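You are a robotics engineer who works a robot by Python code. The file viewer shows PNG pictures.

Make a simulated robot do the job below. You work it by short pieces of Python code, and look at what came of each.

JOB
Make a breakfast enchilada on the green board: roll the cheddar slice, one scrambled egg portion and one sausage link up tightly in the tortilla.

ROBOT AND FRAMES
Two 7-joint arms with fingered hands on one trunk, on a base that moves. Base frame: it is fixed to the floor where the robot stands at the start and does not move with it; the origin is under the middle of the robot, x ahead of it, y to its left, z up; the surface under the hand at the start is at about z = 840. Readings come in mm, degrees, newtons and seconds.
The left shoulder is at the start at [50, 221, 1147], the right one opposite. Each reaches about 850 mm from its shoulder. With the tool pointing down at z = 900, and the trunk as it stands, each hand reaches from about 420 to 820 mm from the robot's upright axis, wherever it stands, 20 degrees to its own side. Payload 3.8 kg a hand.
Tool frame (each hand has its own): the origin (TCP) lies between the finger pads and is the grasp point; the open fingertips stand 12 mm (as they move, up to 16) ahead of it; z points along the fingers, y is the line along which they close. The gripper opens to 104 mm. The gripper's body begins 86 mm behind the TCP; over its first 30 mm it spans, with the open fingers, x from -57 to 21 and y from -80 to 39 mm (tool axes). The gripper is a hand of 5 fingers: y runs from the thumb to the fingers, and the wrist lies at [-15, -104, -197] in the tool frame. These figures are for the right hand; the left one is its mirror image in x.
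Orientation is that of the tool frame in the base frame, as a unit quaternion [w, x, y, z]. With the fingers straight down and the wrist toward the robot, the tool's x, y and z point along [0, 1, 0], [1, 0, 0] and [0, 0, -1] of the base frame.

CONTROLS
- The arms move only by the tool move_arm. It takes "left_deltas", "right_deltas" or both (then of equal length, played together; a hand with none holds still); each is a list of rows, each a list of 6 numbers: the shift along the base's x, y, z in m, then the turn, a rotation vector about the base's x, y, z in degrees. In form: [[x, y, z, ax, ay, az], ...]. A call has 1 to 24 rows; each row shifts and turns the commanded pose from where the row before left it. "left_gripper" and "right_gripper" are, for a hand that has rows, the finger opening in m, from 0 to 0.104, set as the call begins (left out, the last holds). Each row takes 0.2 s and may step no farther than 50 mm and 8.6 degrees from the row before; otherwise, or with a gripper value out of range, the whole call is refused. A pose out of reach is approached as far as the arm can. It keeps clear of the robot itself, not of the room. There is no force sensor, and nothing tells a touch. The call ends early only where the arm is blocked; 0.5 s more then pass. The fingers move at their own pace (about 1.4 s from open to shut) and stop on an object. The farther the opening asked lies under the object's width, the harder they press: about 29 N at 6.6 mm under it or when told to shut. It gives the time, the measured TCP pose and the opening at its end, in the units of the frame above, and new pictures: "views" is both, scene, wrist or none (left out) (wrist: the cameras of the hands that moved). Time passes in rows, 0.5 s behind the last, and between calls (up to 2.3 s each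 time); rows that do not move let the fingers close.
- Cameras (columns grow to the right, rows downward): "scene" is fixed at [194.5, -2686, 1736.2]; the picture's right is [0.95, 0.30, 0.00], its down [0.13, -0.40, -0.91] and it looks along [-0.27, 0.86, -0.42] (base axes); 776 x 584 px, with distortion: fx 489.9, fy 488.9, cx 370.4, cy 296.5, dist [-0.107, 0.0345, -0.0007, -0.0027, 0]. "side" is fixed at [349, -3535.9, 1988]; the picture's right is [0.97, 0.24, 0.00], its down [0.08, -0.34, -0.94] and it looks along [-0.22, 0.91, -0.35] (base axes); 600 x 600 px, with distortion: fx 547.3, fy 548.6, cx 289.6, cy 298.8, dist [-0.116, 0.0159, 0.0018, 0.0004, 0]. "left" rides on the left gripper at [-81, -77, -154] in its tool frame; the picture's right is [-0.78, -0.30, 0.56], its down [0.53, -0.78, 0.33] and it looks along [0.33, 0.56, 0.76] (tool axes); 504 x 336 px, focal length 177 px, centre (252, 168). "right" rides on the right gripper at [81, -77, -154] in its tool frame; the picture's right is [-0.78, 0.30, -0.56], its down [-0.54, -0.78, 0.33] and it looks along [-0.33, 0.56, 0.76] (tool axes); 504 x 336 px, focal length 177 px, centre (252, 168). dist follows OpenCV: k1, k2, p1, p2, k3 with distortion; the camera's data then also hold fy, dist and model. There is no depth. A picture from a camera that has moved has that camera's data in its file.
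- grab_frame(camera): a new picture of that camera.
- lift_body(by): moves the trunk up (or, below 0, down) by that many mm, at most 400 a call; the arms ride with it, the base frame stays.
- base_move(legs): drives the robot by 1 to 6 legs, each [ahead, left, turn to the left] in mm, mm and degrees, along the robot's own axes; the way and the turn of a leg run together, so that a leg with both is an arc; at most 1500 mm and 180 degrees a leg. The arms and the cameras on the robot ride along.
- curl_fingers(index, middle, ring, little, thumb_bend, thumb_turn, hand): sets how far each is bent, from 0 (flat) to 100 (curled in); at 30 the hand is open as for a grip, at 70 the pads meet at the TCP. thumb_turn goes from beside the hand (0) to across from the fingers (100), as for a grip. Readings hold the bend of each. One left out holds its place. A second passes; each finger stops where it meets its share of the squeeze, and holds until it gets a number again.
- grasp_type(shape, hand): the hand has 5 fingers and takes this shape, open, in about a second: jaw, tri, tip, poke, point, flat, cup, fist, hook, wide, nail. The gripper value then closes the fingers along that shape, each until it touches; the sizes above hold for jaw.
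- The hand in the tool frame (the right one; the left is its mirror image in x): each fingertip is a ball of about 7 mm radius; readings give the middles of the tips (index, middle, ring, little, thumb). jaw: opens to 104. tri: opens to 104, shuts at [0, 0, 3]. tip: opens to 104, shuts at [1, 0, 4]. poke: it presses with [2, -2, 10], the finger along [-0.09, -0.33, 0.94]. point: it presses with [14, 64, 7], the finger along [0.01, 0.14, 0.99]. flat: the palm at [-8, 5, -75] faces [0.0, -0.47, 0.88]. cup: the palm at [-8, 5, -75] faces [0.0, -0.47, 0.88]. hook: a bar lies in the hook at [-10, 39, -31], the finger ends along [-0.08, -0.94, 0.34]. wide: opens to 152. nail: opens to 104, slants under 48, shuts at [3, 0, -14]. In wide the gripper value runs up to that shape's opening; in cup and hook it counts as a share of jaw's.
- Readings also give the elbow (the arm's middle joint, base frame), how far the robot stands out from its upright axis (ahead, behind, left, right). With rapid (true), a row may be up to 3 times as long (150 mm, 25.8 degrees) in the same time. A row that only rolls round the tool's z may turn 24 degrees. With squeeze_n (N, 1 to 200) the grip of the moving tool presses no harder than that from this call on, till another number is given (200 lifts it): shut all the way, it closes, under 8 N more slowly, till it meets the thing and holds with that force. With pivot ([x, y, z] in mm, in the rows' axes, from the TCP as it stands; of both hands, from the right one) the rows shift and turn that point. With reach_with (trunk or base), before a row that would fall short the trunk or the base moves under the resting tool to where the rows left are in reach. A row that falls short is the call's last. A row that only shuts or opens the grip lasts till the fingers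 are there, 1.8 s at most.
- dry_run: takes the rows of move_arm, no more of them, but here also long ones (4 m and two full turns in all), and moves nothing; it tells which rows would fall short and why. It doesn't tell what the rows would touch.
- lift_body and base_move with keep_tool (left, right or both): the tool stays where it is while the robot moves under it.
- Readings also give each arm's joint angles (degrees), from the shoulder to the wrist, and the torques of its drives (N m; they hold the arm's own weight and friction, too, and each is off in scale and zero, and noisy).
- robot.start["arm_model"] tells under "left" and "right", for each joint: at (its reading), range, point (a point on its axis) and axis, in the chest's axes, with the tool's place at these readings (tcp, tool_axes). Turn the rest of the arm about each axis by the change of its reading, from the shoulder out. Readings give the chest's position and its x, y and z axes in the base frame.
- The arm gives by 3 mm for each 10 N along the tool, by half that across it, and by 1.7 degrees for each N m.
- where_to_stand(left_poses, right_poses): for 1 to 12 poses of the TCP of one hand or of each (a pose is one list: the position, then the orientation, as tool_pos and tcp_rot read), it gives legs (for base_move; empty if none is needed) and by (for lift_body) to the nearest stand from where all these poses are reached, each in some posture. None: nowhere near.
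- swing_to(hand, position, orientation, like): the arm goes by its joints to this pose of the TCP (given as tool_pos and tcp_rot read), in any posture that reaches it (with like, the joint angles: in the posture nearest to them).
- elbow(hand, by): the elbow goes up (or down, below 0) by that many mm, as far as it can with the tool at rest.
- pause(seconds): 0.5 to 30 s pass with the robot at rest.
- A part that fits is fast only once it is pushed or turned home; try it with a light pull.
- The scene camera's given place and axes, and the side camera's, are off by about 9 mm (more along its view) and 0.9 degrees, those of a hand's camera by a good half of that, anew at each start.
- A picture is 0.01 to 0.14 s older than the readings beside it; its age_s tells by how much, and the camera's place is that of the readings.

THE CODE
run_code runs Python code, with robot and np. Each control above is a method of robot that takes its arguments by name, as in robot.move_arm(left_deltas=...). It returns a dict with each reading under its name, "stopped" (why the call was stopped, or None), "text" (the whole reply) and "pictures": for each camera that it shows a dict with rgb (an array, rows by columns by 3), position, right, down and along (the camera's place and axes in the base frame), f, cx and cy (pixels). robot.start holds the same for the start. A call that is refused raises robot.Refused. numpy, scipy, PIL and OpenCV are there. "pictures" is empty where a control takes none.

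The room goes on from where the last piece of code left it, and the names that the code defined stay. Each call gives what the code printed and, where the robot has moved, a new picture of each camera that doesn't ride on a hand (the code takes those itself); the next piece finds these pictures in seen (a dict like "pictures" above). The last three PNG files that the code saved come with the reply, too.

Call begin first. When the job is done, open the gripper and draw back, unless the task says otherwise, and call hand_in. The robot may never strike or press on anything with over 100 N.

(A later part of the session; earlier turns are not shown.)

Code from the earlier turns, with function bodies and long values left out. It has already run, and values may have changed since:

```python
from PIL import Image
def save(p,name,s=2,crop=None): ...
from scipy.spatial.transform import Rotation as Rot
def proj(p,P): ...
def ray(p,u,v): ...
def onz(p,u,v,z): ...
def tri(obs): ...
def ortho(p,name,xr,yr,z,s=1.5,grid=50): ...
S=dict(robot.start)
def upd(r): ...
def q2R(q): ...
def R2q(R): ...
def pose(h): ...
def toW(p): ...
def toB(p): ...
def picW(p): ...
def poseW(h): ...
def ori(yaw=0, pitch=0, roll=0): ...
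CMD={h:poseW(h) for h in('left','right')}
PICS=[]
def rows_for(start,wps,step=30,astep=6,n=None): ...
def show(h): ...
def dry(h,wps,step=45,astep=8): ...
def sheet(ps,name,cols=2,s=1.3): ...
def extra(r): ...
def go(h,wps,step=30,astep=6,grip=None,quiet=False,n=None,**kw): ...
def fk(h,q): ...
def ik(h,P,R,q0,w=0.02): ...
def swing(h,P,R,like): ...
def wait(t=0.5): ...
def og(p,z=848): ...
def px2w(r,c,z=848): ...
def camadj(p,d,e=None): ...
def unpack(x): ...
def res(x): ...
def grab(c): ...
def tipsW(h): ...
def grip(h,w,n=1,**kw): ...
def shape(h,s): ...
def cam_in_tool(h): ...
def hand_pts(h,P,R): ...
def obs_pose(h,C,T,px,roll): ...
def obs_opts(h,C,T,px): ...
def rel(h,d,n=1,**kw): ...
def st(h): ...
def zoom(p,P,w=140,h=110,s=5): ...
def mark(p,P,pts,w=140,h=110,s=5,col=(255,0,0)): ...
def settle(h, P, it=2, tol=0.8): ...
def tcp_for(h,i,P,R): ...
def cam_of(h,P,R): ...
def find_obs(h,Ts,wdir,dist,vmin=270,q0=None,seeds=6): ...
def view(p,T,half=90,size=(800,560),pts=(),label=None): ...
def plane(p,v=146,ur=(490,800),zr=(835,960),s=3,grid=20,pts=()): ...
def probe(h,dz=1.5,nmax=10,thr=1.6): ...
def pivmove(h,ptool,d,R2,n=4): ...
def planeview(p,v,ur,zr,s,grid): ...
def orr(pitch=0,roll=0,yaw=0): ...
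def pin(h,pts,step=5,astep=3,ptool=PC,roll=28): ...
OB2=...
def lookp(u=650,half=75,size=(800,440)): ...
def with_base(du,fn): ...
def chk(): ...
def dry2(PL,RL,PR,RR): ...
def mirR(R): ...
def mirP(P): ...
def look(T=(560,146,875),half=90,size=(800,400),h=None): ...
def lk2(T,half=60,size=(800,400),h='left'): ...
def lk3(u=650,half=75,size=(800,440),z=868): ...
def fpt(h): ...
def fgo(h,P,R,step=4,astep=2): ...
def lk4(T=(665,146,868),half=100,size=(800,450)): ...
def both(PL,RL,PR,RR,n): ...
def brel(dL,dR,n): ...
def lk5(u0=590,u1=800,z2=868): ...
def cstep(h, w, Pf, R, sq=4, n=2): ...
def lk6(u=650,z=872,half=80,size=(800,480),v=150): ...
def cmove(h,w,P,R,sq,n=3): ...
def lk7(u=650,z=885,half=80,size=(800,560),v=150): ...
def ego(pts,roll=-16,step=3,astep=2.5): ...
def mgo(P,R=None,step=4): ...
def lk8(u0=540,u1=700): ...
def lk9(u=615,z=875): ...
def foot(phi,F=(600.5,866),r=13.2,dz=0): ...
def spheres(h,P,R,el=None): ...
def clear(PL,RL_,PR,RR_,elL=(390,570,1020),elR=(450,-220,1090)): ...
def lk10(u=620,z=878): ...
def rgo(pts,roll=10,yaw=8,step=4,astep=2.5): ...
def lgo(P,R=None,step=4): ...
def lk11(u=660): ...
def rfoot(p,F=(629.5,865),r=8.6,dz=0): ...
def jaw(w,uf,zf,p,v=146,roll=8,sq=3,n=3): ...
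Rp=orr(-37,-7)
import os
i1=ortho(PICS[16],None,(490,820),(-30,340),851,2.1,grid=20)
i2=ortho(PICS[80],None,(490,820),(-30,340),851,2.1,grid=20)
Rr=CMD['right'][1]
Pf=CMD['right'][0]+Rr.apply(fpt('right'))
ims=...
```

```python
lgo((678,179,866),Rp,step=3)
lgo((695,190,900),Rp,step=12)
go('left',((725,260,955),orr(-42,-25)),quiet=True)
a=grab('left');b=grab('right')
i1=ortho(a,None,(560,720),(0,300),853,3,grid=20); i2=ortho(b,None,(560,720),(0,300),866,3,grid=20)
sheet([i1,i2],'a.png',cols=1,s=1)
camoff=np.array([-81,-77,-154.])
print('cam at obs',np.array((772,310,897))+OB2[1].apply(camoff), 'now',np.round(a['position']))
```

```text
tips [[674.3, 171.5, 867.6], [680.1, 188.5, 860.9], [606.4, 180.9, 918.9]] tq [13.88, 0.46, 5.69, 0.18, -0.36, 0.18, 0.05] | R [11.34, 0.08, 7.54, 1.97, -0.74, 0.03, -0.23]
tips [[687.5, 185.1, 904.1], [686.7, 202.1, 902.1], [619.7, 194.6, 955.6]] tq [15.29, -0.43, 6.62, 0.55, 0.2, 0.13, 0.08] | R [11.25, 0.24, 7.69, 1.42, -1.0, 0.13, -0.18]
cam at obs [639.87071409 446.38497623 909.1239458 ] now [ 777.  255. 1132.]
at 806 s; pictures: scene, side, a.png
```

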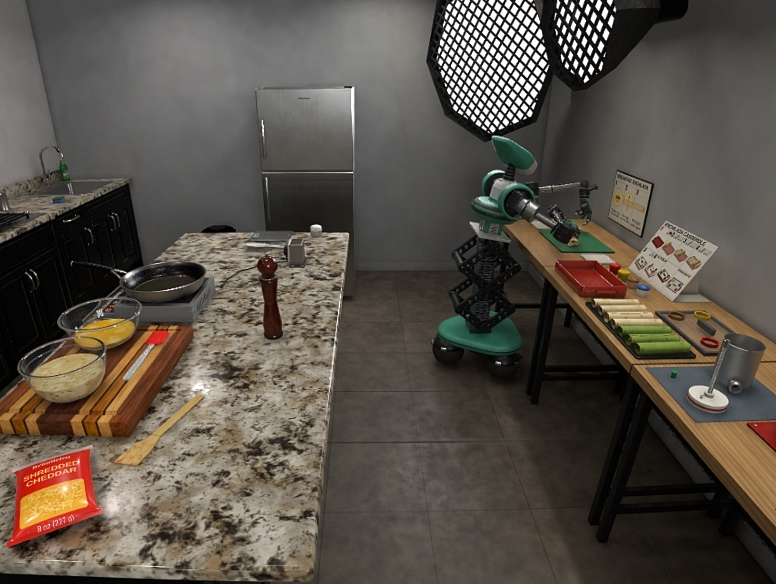

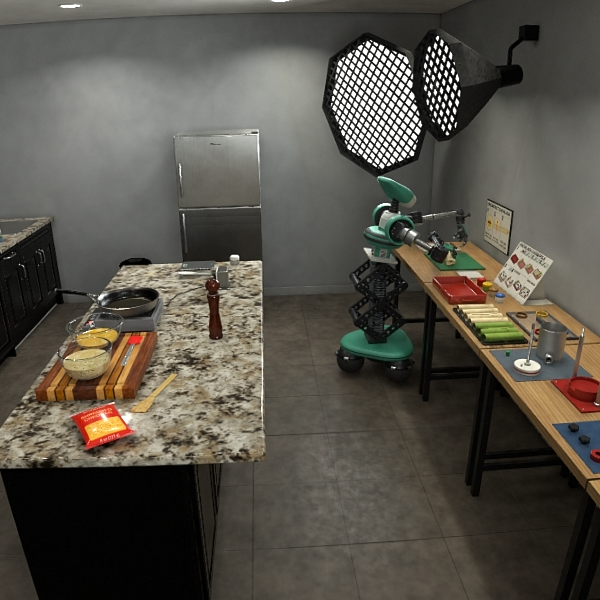

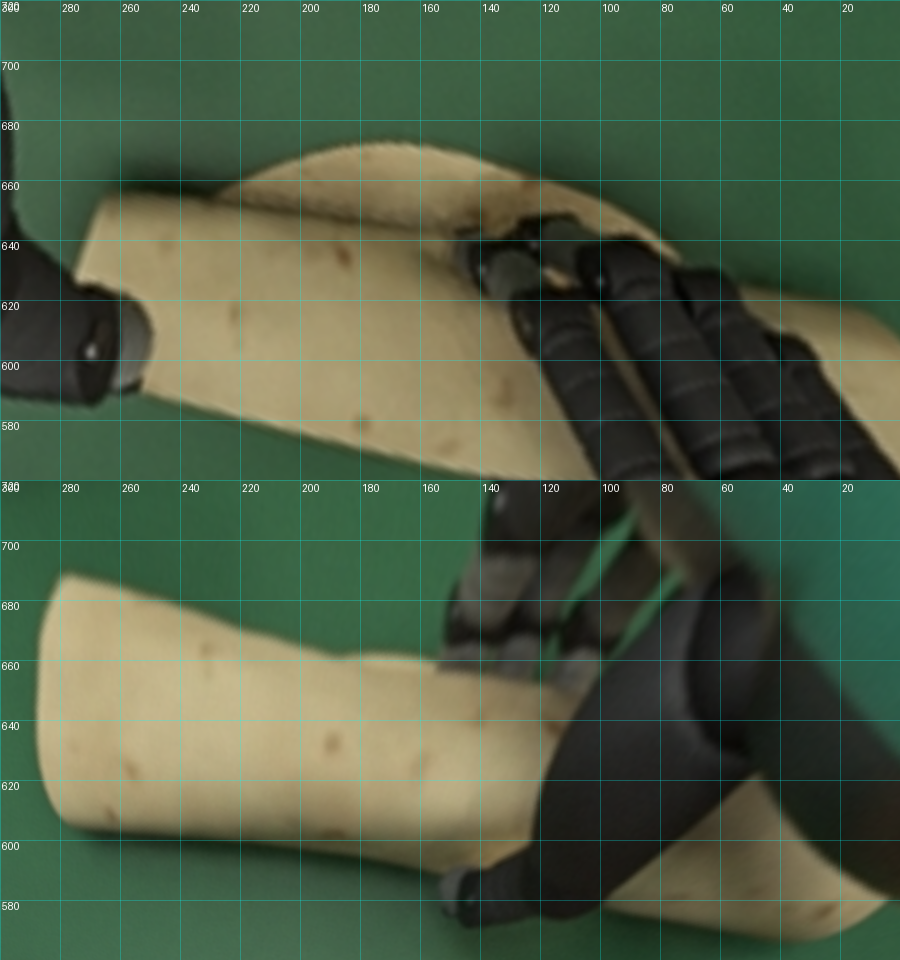

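```python
shape('left','fist')
go('left',((770,310,950),OB2[1]),quiet=True)
go('left',((795,310,897),OB2[1]),quiet=True)
a=grab('left'); print(np.round(a['position']))
view(a,(620,170,868),70,(1100,700),pts=tipsW('right')[[0,4]]).save('a.png')
```

```text
[664. 445. 906.]
at 813 s; pictures: scene, side, a.png
```

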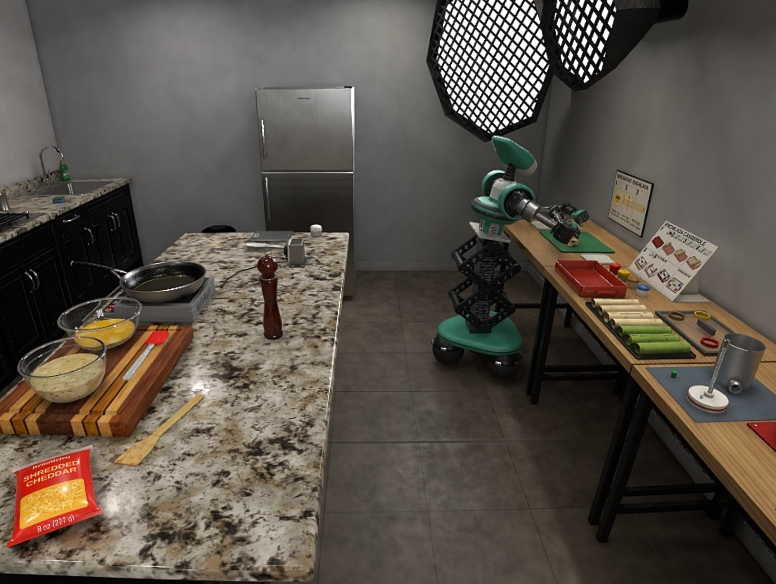

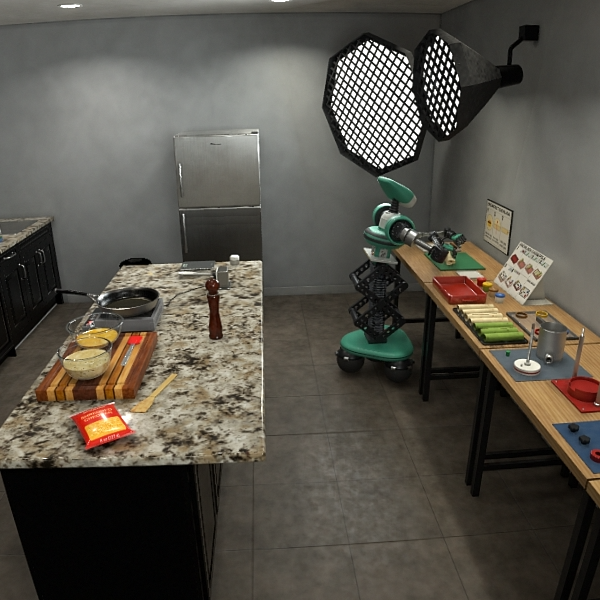

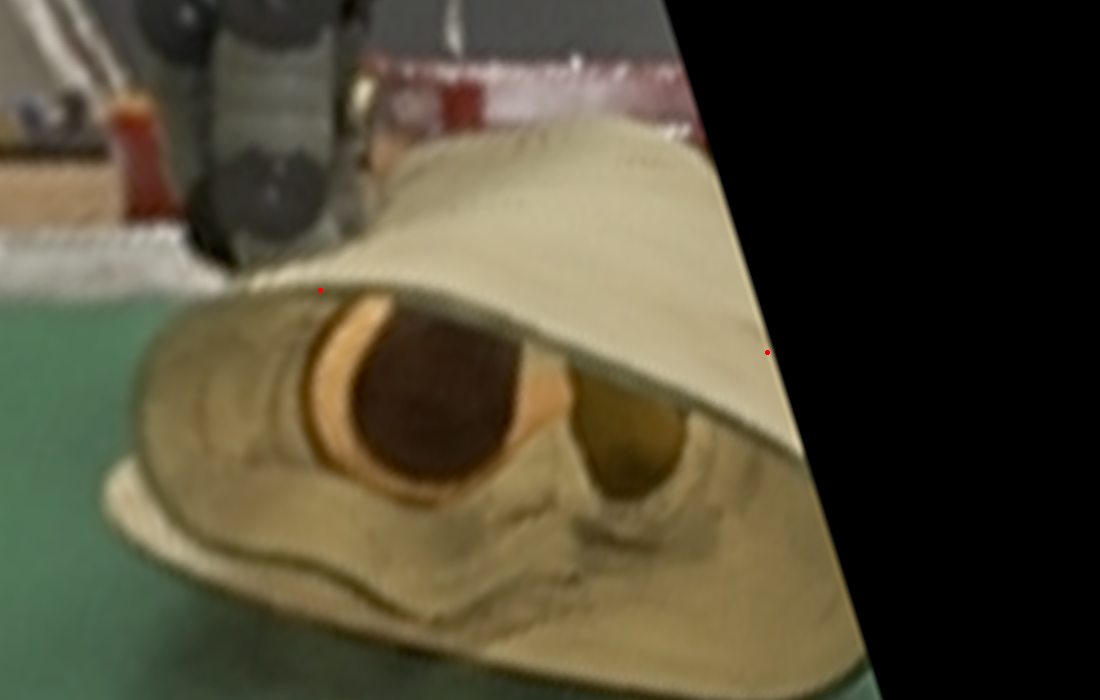

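```python
go('left',((783,310,897),OB2[1]),quiet=True)
def lkE(T=(620,170,868),half=75,size=(800,500),lab=None):
    a=grab('left'); return view(a,T,half,size,pts=tipsW('right')[[0,4]],label=lab)
ims=[lkE(lab='clamped')]
Rr=CMD['right'][1]
Pf=CMD['right'][0]+Rr.apply(fpt('right')); print(np.round(Pf,1))
cstep('right',56,(651,145,873),Rr,sq=3,n=4); ims.append(lkE(lab='56'))
cstep('right',76,(660,145,878),Rr,sq=3,n=4); ims.append(lkE(lab='76'))
b=grab('right'); ims.append(view(b,(620,150,870),130,(800,500)))
sheet(ims,'a.png',cols=2,s=1)
```

```text
[649.5 143.9 873.6]
right tips [[649.7, 149.3, 874.0], [649.3, 133.8, 871.2], [579.4, 144.0, 862.1]] w 56.3 tq [10.27, -0.08, 6.57, 1.62, -0.47, -0.03, -0.22]
right tips [[657.9, 149.0, 877.4], [658.2, 132.5, 875.3], [567.8, 142.9, 862.4]] w 77.4 tq [11.53, 0.57, 8.02, 1.77, -1.15, 0.13, -0.15]
at 817 s; pictures: scene, side, a.png
```

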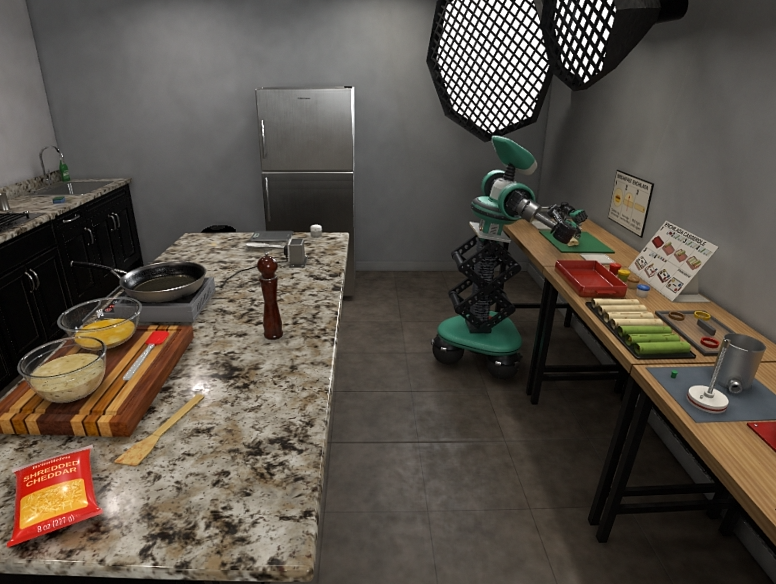

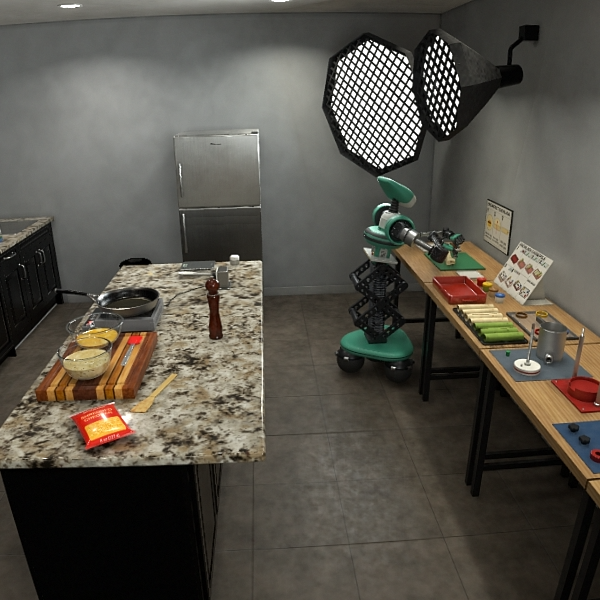

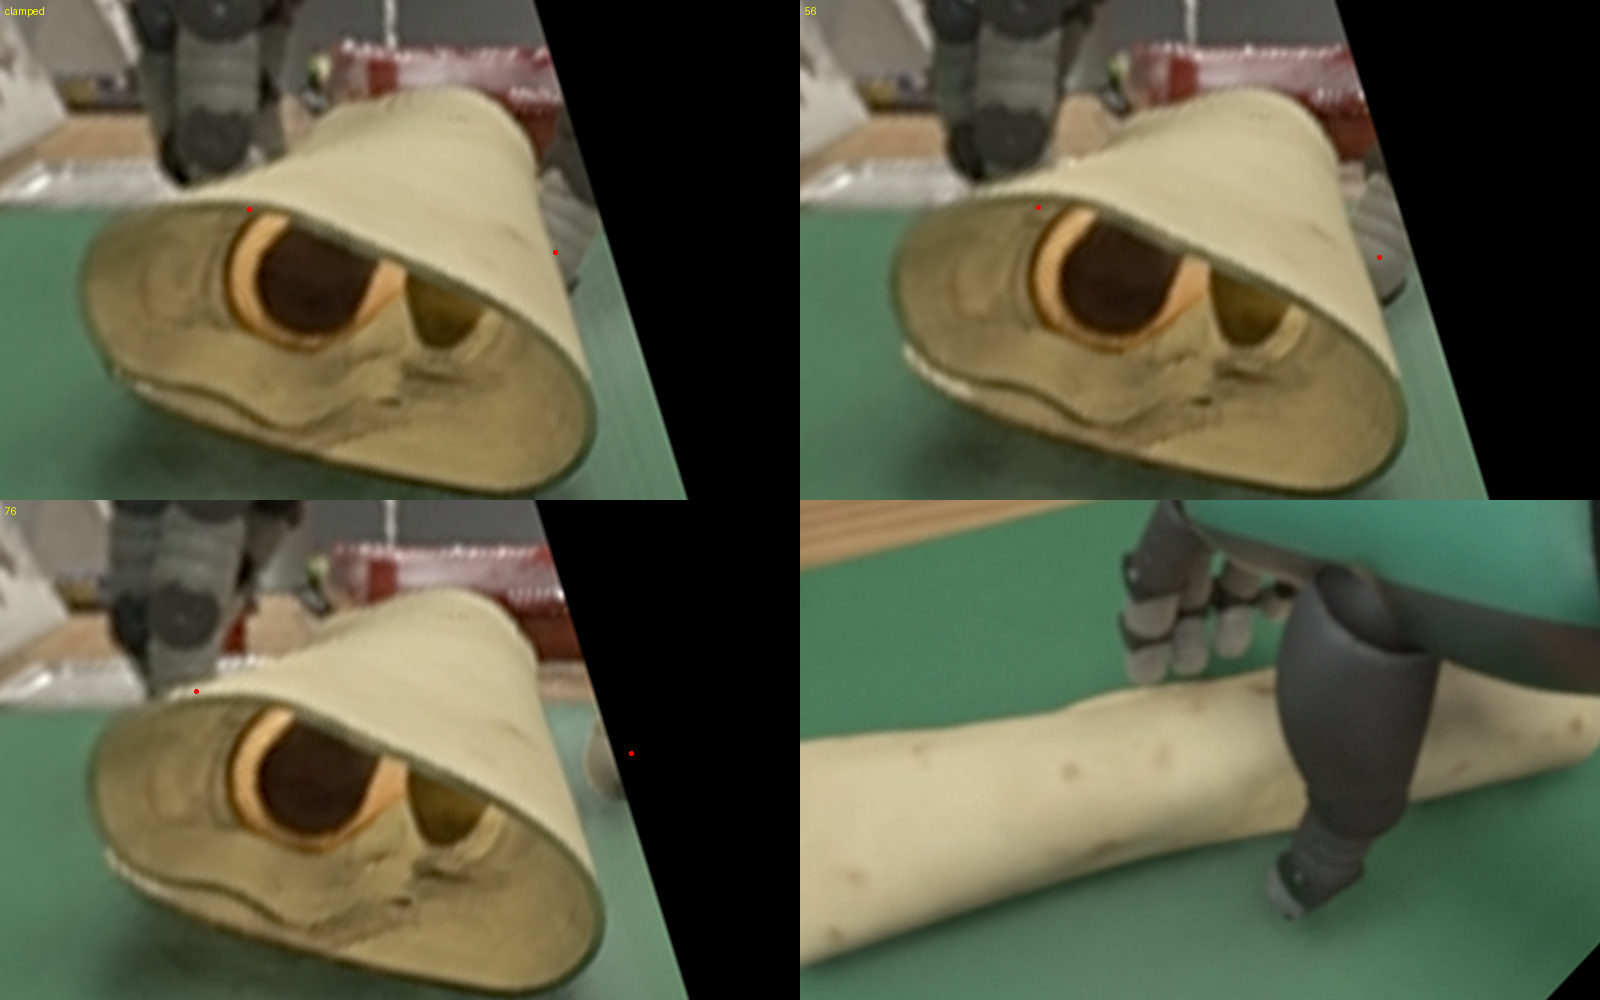

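```python
rel('right',(5,0,45),n=4)
go('right',((650,60,965),orr(-30,8)),quiet=True)
b=grab('right'); print(np.round(b['position']))
ortho(b,'a.png',(550,710),(-10,310),866,4.5,grid=10)
```

```text
[ 667.  118. 1153.]
at 820 s; pictures: scene, side, a.png
```

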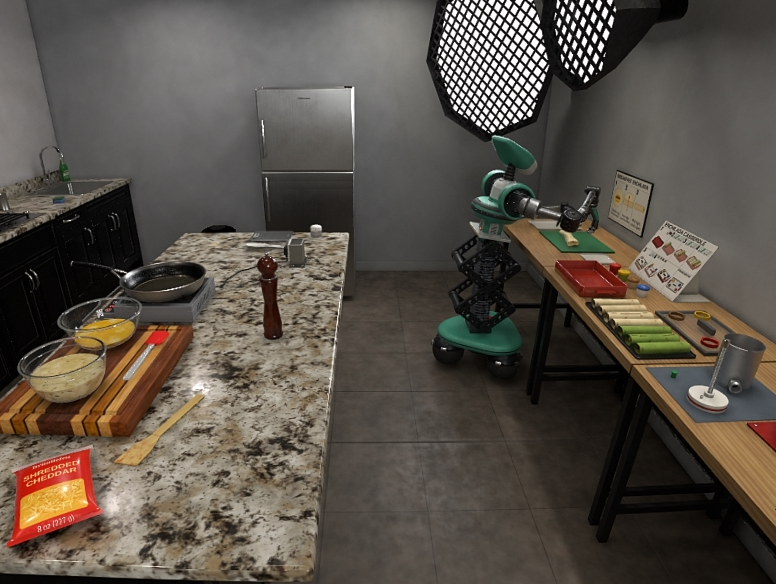

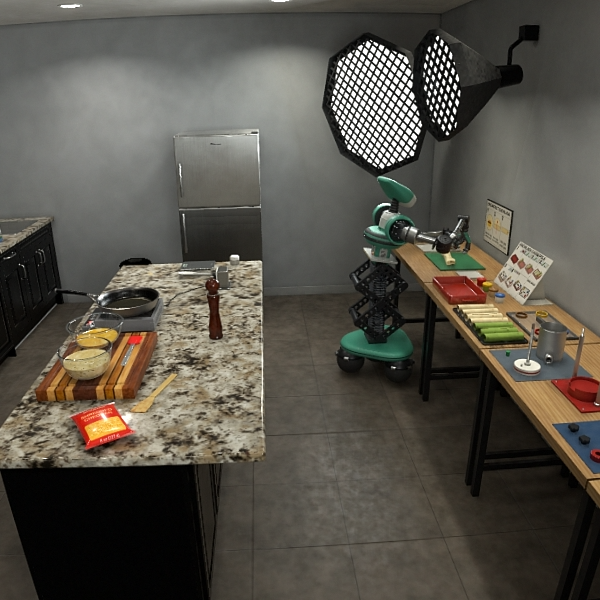

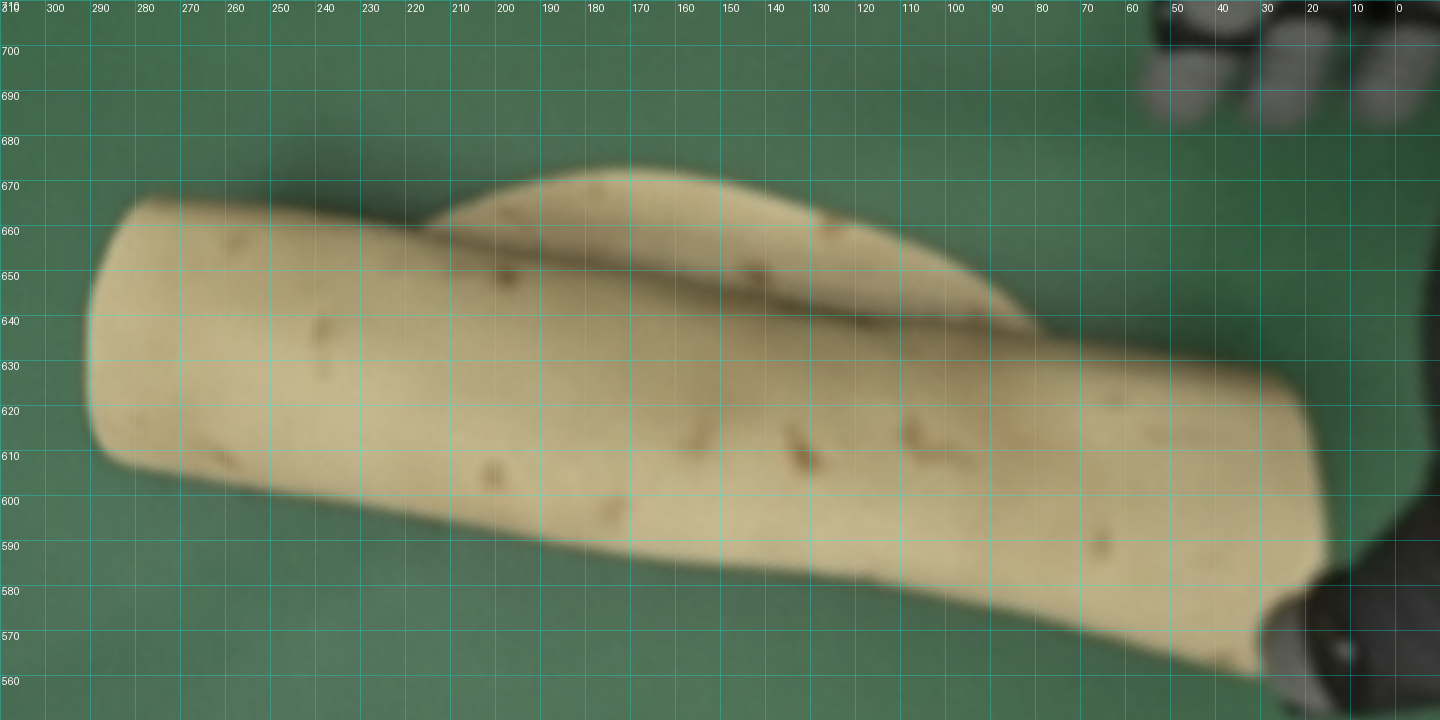

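```python
go('left',((783,310,950),OB2[1]),quiet=True)
r=upd(robot.base_move(legs=[[-45,0,0]])); print(extra(r), r['stopped'])
for h in ('left','right'): CMD[h]=poseW(h); show(h)
print([k for k in S.keys()])
```

```text
[] None
left pos [738.9 311.4 947.8] err [0. 0. 0.] rot err [0. 0. 0.] grip 96.0 q [53.2, 35.6, -26.0, 67.9, 121.1, -68.9, -102.9] elb [342. 530. 975.]
right pos [606.2  57.4 962.5] err [0. 0. 0.] rot err [0. 0. 0.] grip 77.4 q [82.5, 34.8, -60.1, 94.2, 75.2, -101.0, 57.5] elb [ 404. -218. 1073.]
['stopped', 'text', 'time_s', 'left_tool_pos', 'left_tcp_rot', 'left_grip_width', 'left_shape', 'left_bend', 'left_fingertips', 'left_joint angles', 'left_joint torques', 'left_elbow', 'right_tool_pos', 'right_tcp_rot', 'right_grip_width', 'right_shape', 'right_bend', 'right_fingertips', 'right_joint angles', 'right_joint torques', 'right_elbow', 'trunk travel left (down, up)', 'robot x, y, heading', 'stands out', 'chest position', 'chest axes', 'pictures', 'arm_model', "right joints allow a turn about the tool's z of", 'right hand out of reach, approached as far as the arm can', "left joints allow a turn about the tool's z of", 'left hand out of reach, approached as far as the arm can']
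at 823 s; pictures: scene, side
```

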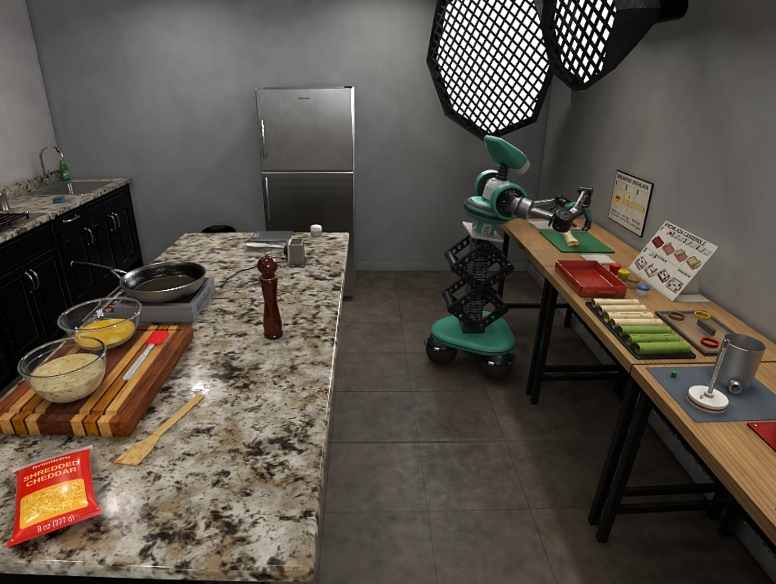

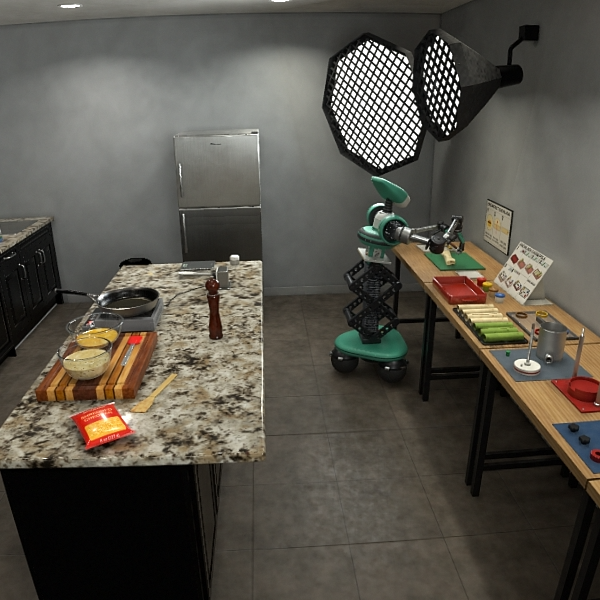

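```python
PSI=-9.3; OL=np.array([615.,152.,0])
def Rz(a): return Rot.from_euler('z',a,degrees=True)
def LW(a,b,z): return OL+Rz(PSI).apply([a,b,z])
def WL(P): return Rz(-PSI).apply(np.array(P,float)-OL)
def lor(p,r=0,y=0): return Rz(PSI)*orr(p,r,y)
def rpt(h='right'): print(h,'tips L',np.round(WL(tipsW(h)[[0,1,2,4]]),1).tolist(),'w',S[h+'_grip_width'],'tq',S[h+'_joint torques'])
def fl(h,a,b,z,R,step=4,astep=2):
    go(h,(LW(a,b,z)-R.apply(fpt(h)),R),step=step,astep=astep,quiet=True); rpt(h)
ROB=Rz(PSI)*OB2[1]
dry('left',[((762,288,950),ROB),((762,288,897),ROB)])
Rt=lor(-5,4)
dry('right',[(LW(15,6,930)-Rt.apply([-2.5,37,3.5]),Rt),(LW(15,6,888)-Rt.apply([-2.5,37,3.5]),Rt),(LW(-50,6,888)-Rt.apply([-2.5,37,3.5]),Rt)])
```

```text
every row is in reach
left fingertips at the last pose, as now bent (base frame): [[602.0, 533.0, 929.0], [614.0, 539.0, 935.0], [625.0, 549.0, 944.0], [632.0, 555.0, 952.0], [611.0, 490.0, 912.0]]
every row is in reach
right fingertips at the last pose, as now bent (base frame): [[497.0, 336.0, 889.0], [499.0, 319.0, 888.0], [502.0, 302.0, 890.0], [505.0, 287.0, 902.0], [408.0, 317.0, 897.0]]
at 823 s; pictures: scene, side
```

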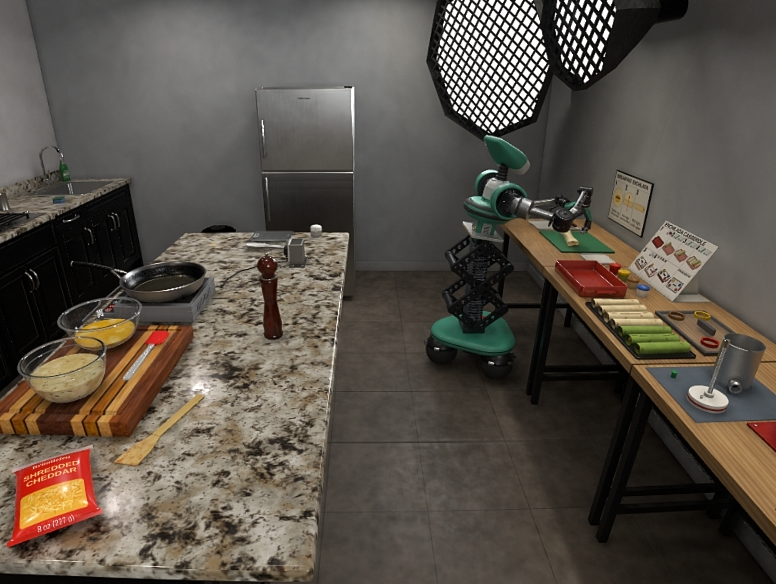

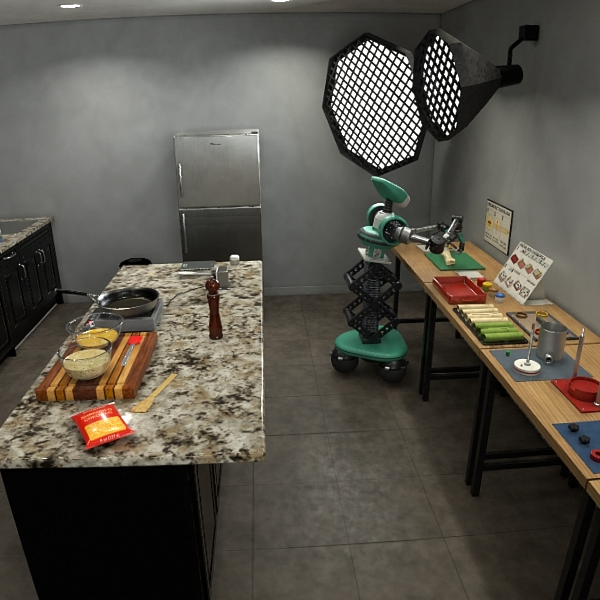

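```python
go('left',[((762,288,950),ROB),((762,288,897),ROB)],quiet=True)
grip('right',60)
go('right',(LW(18,6,935)-Rt.apply(fpt('right')),Rt),quiet=True)
fl('right',18,6,905,Rt,step=10)
def lkE(a0=0,half=75,size=(800,500),lab=None):
    a=grab('left'); return view(a,LW(a0,15,868),half,size,pts=tipsW('right')[[0,4]],label=lab)
def lkR(a0=0,size=(800,500),lab=None):
    b=grab('right'); return view(b,LW(a0,20,870),110,size,label=lab)
ims=[lkE(),lkR()]
fl('right',18,6,895,Rt)
ims+=[lkE(),lkR()]
sheet(ims,'a.png',cols=2,s=1)
```

```text
right tips L [[16.3, 15.1, 907.4], [15.9, -2.2, 905.0], [17.4, -19.9, 908.7], [-58.8, 9.1, 914.2]] w 61.0 tq [13.55, -0.33, 8.35, 0.41, -0.92, 0.07, -0.13]
right tips L [[16.6, 15.9, 897.1], [16.1, -1.4, 894.7], [17.6, -19.1, 898.4], [-58.6, 9.9, 903.9]] w 61.0 tq [13.96, -0.05, 8.56, 0.68, -0.88, 0.08, -0.14]
at 829 s; pictures: scene, side, a.png
```

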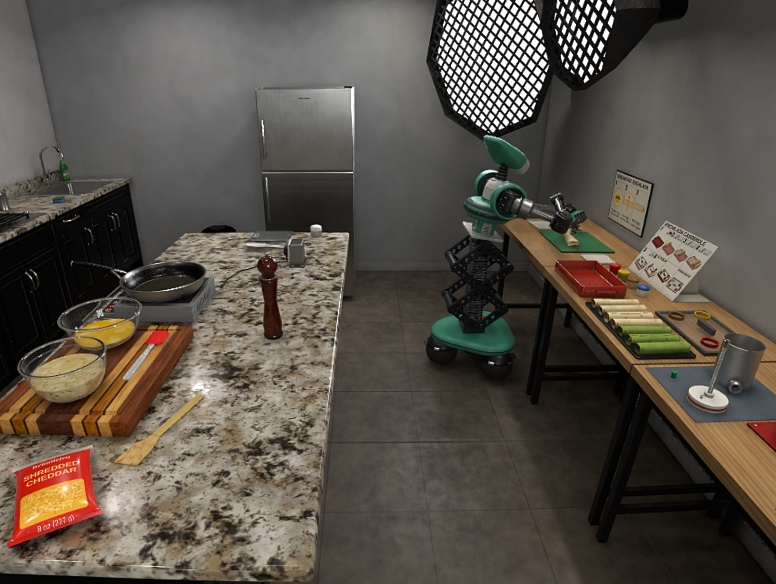

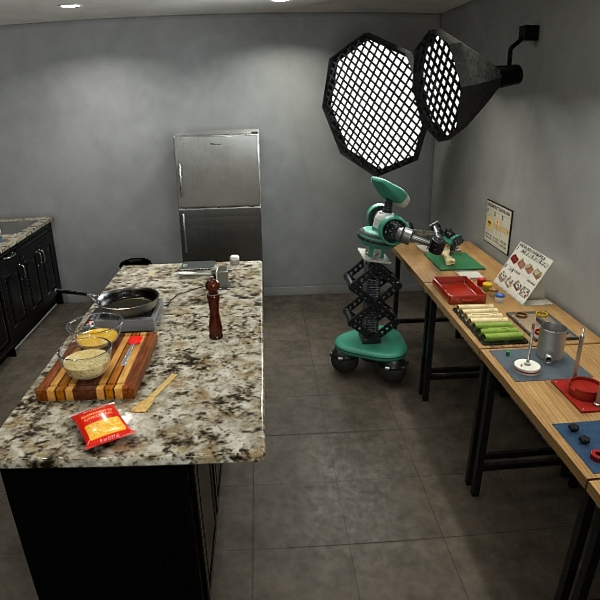

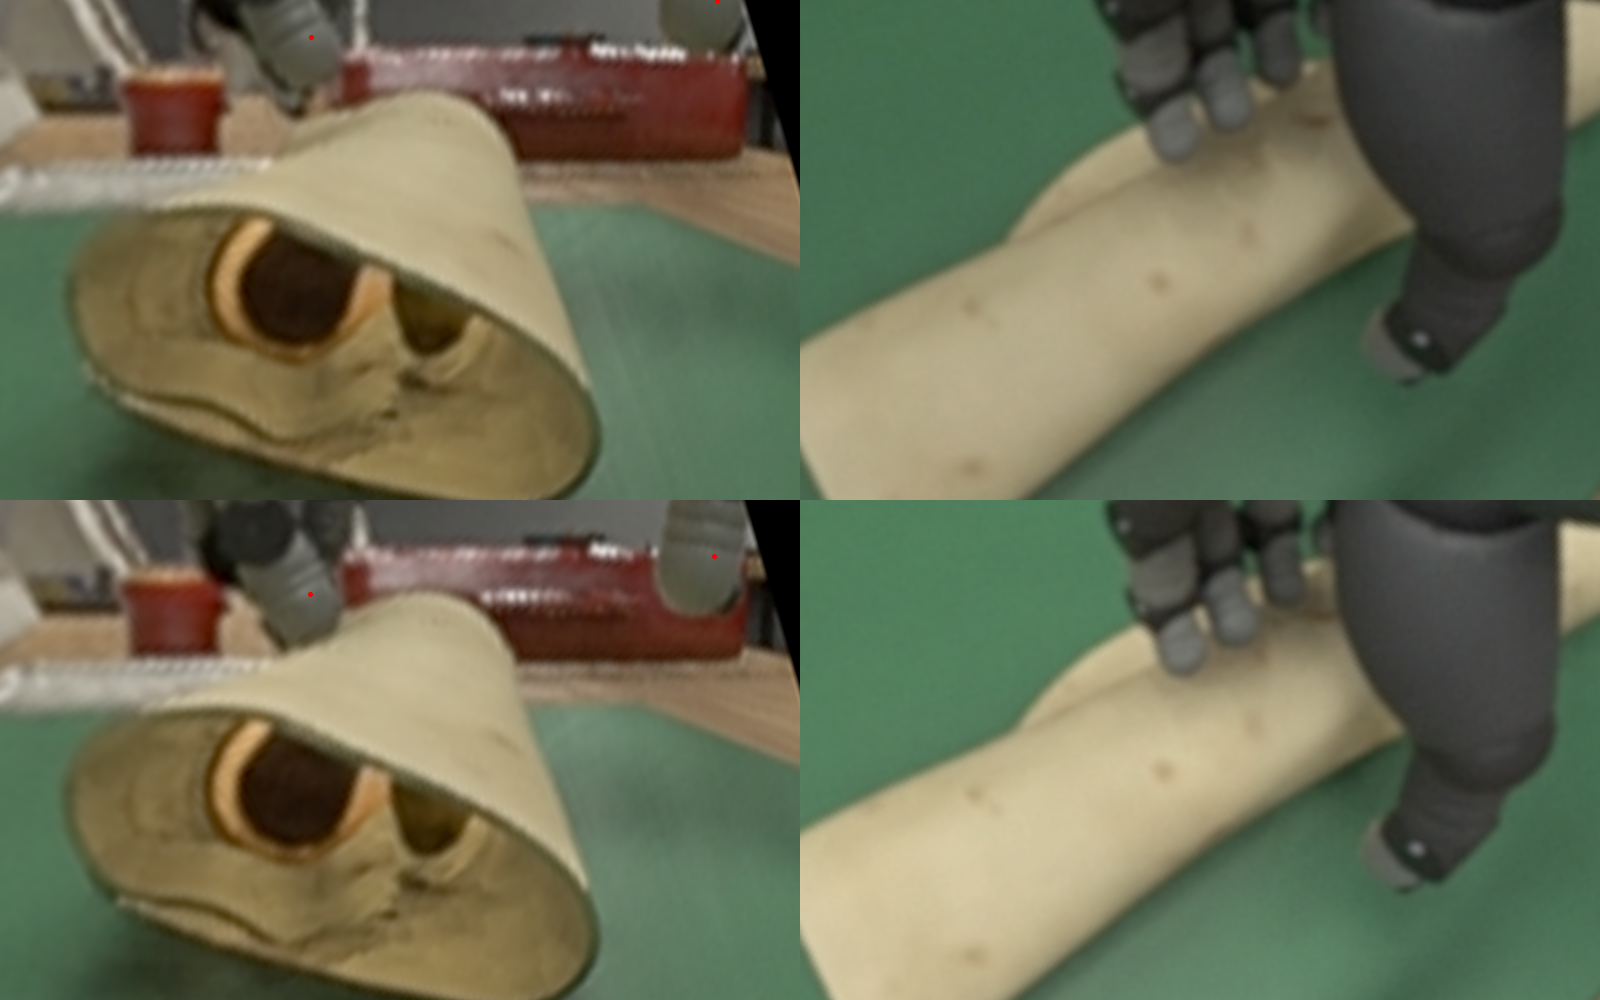

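```python
ims=[]
for z in (891,888,886,884):
    fl('right',23,6,z,Rt,step=3)
    ims.append(lkE(lab=z))
sheet(ims,'a.png',cols=2,s=1)
```

```text
right tips L [[23.3, 14.4, 893.1], [22.8, -2.8, 890.7], [24.4, -20.6, 894.4], [-51.9, 8.4, 899.9]] w 61.0 tq [13.94, -0.46, 8.66, 0.99, -0.86, -0.04, -0.14]
right tips L [[20.5, 14.3, 890.7], [20.0, -2.9, 888.3], [21.5, -20.7, 892.0], [-54.7, 8.3, 897.5]] w 61.0 tq [13.87, -0.52, 8.34, 0.45, -0.81, 0.06, -0.18]
right tips L [[23.4, 15.0, 888.6], [22.9, -2.2, 886.1], [24.4, -20.0, 889.8], [-51.8, 9.0, 895.3]] w 61.2 tq [13.01, -0.75, 7.53, 0.63, -0.6, -0.04, -0.16]
right tips L [[22.5, 14.7, 888.8], [22.9, -2.3, 887.7], [23.5, -20.3, 890.0], [-52.7, 8.6, 895.3]] w 61.2 tq [11.74, -0.05, 6.5, 0.67, -0.1, -0.17, -0.15]
at 832 s; pictures: scene, side, a.png
```

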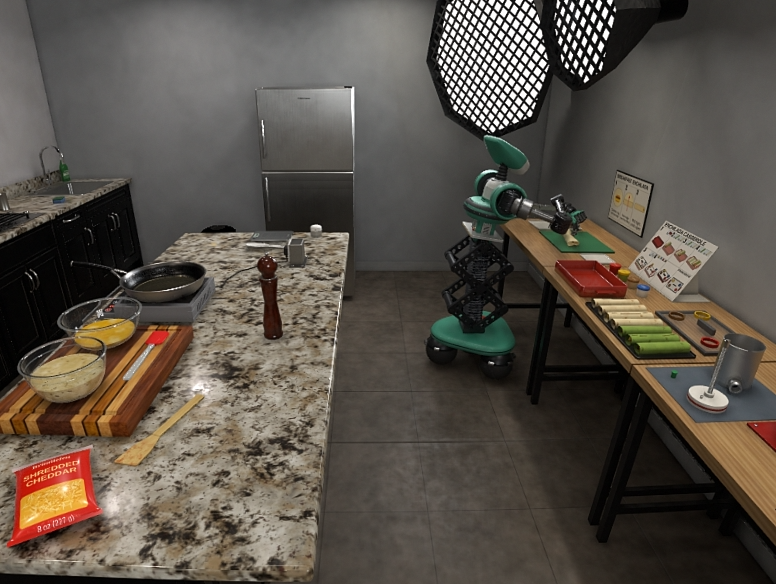

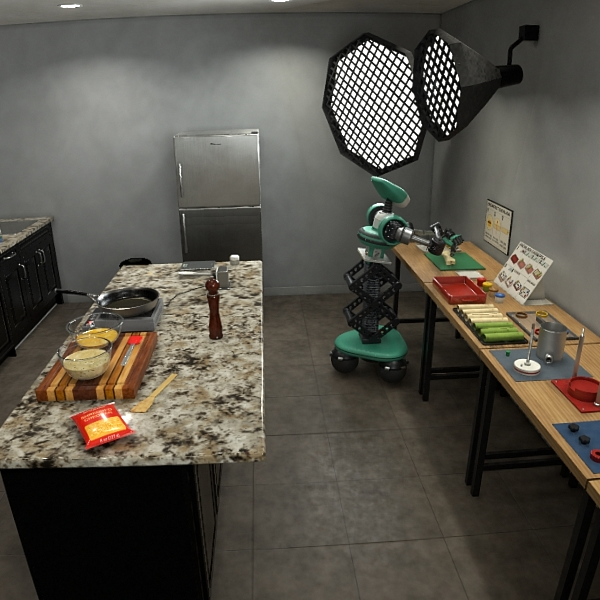

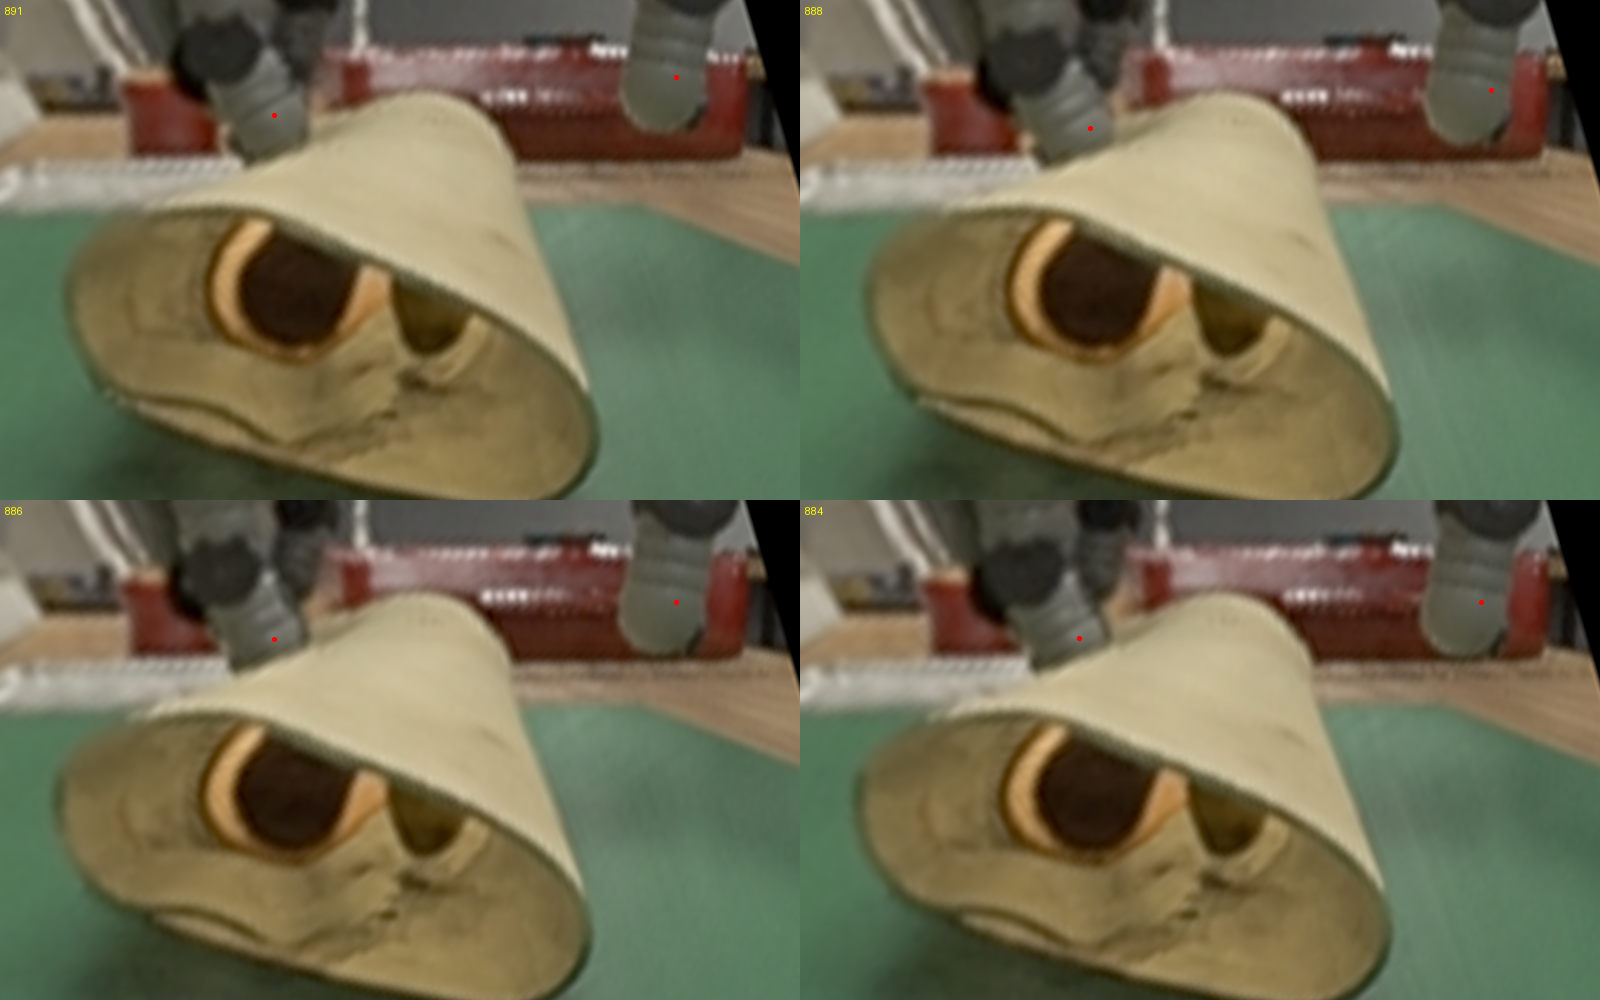

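```python
ims=[lkE(lab=23),lkR()]
for a_,z in ((17,884.5),(11,885)):
    fl('right',a_,6,z,Rt,step=2)
    ims+=[lkE(lab=a_),lkR()]
sheet(ims,'a.png',cols=2,s=0.9)
```

```text
right tips L [[16.5, 13.2, 889.8], [18.6, -4.1, 887.3], [17.6, -21.8, 890.9], [-58.7, 7.0, 895.9]] w 61.6 tq [11.25, -0.99, 6.03, 0.95, 0.35, -0.45, -0.2]
right tips L [[6.5, 13.4, 889.9], [8.8, -3.8, 888.5], [9.9, -21.9, 891.3], [-66.4, 6.8, 896.3]] w 59.7 tq [10.97, -0.6, 6.42, 0.58, 0.3, -0.22, -0.22]
at 834 s; pictures: scene, side, a.png
```

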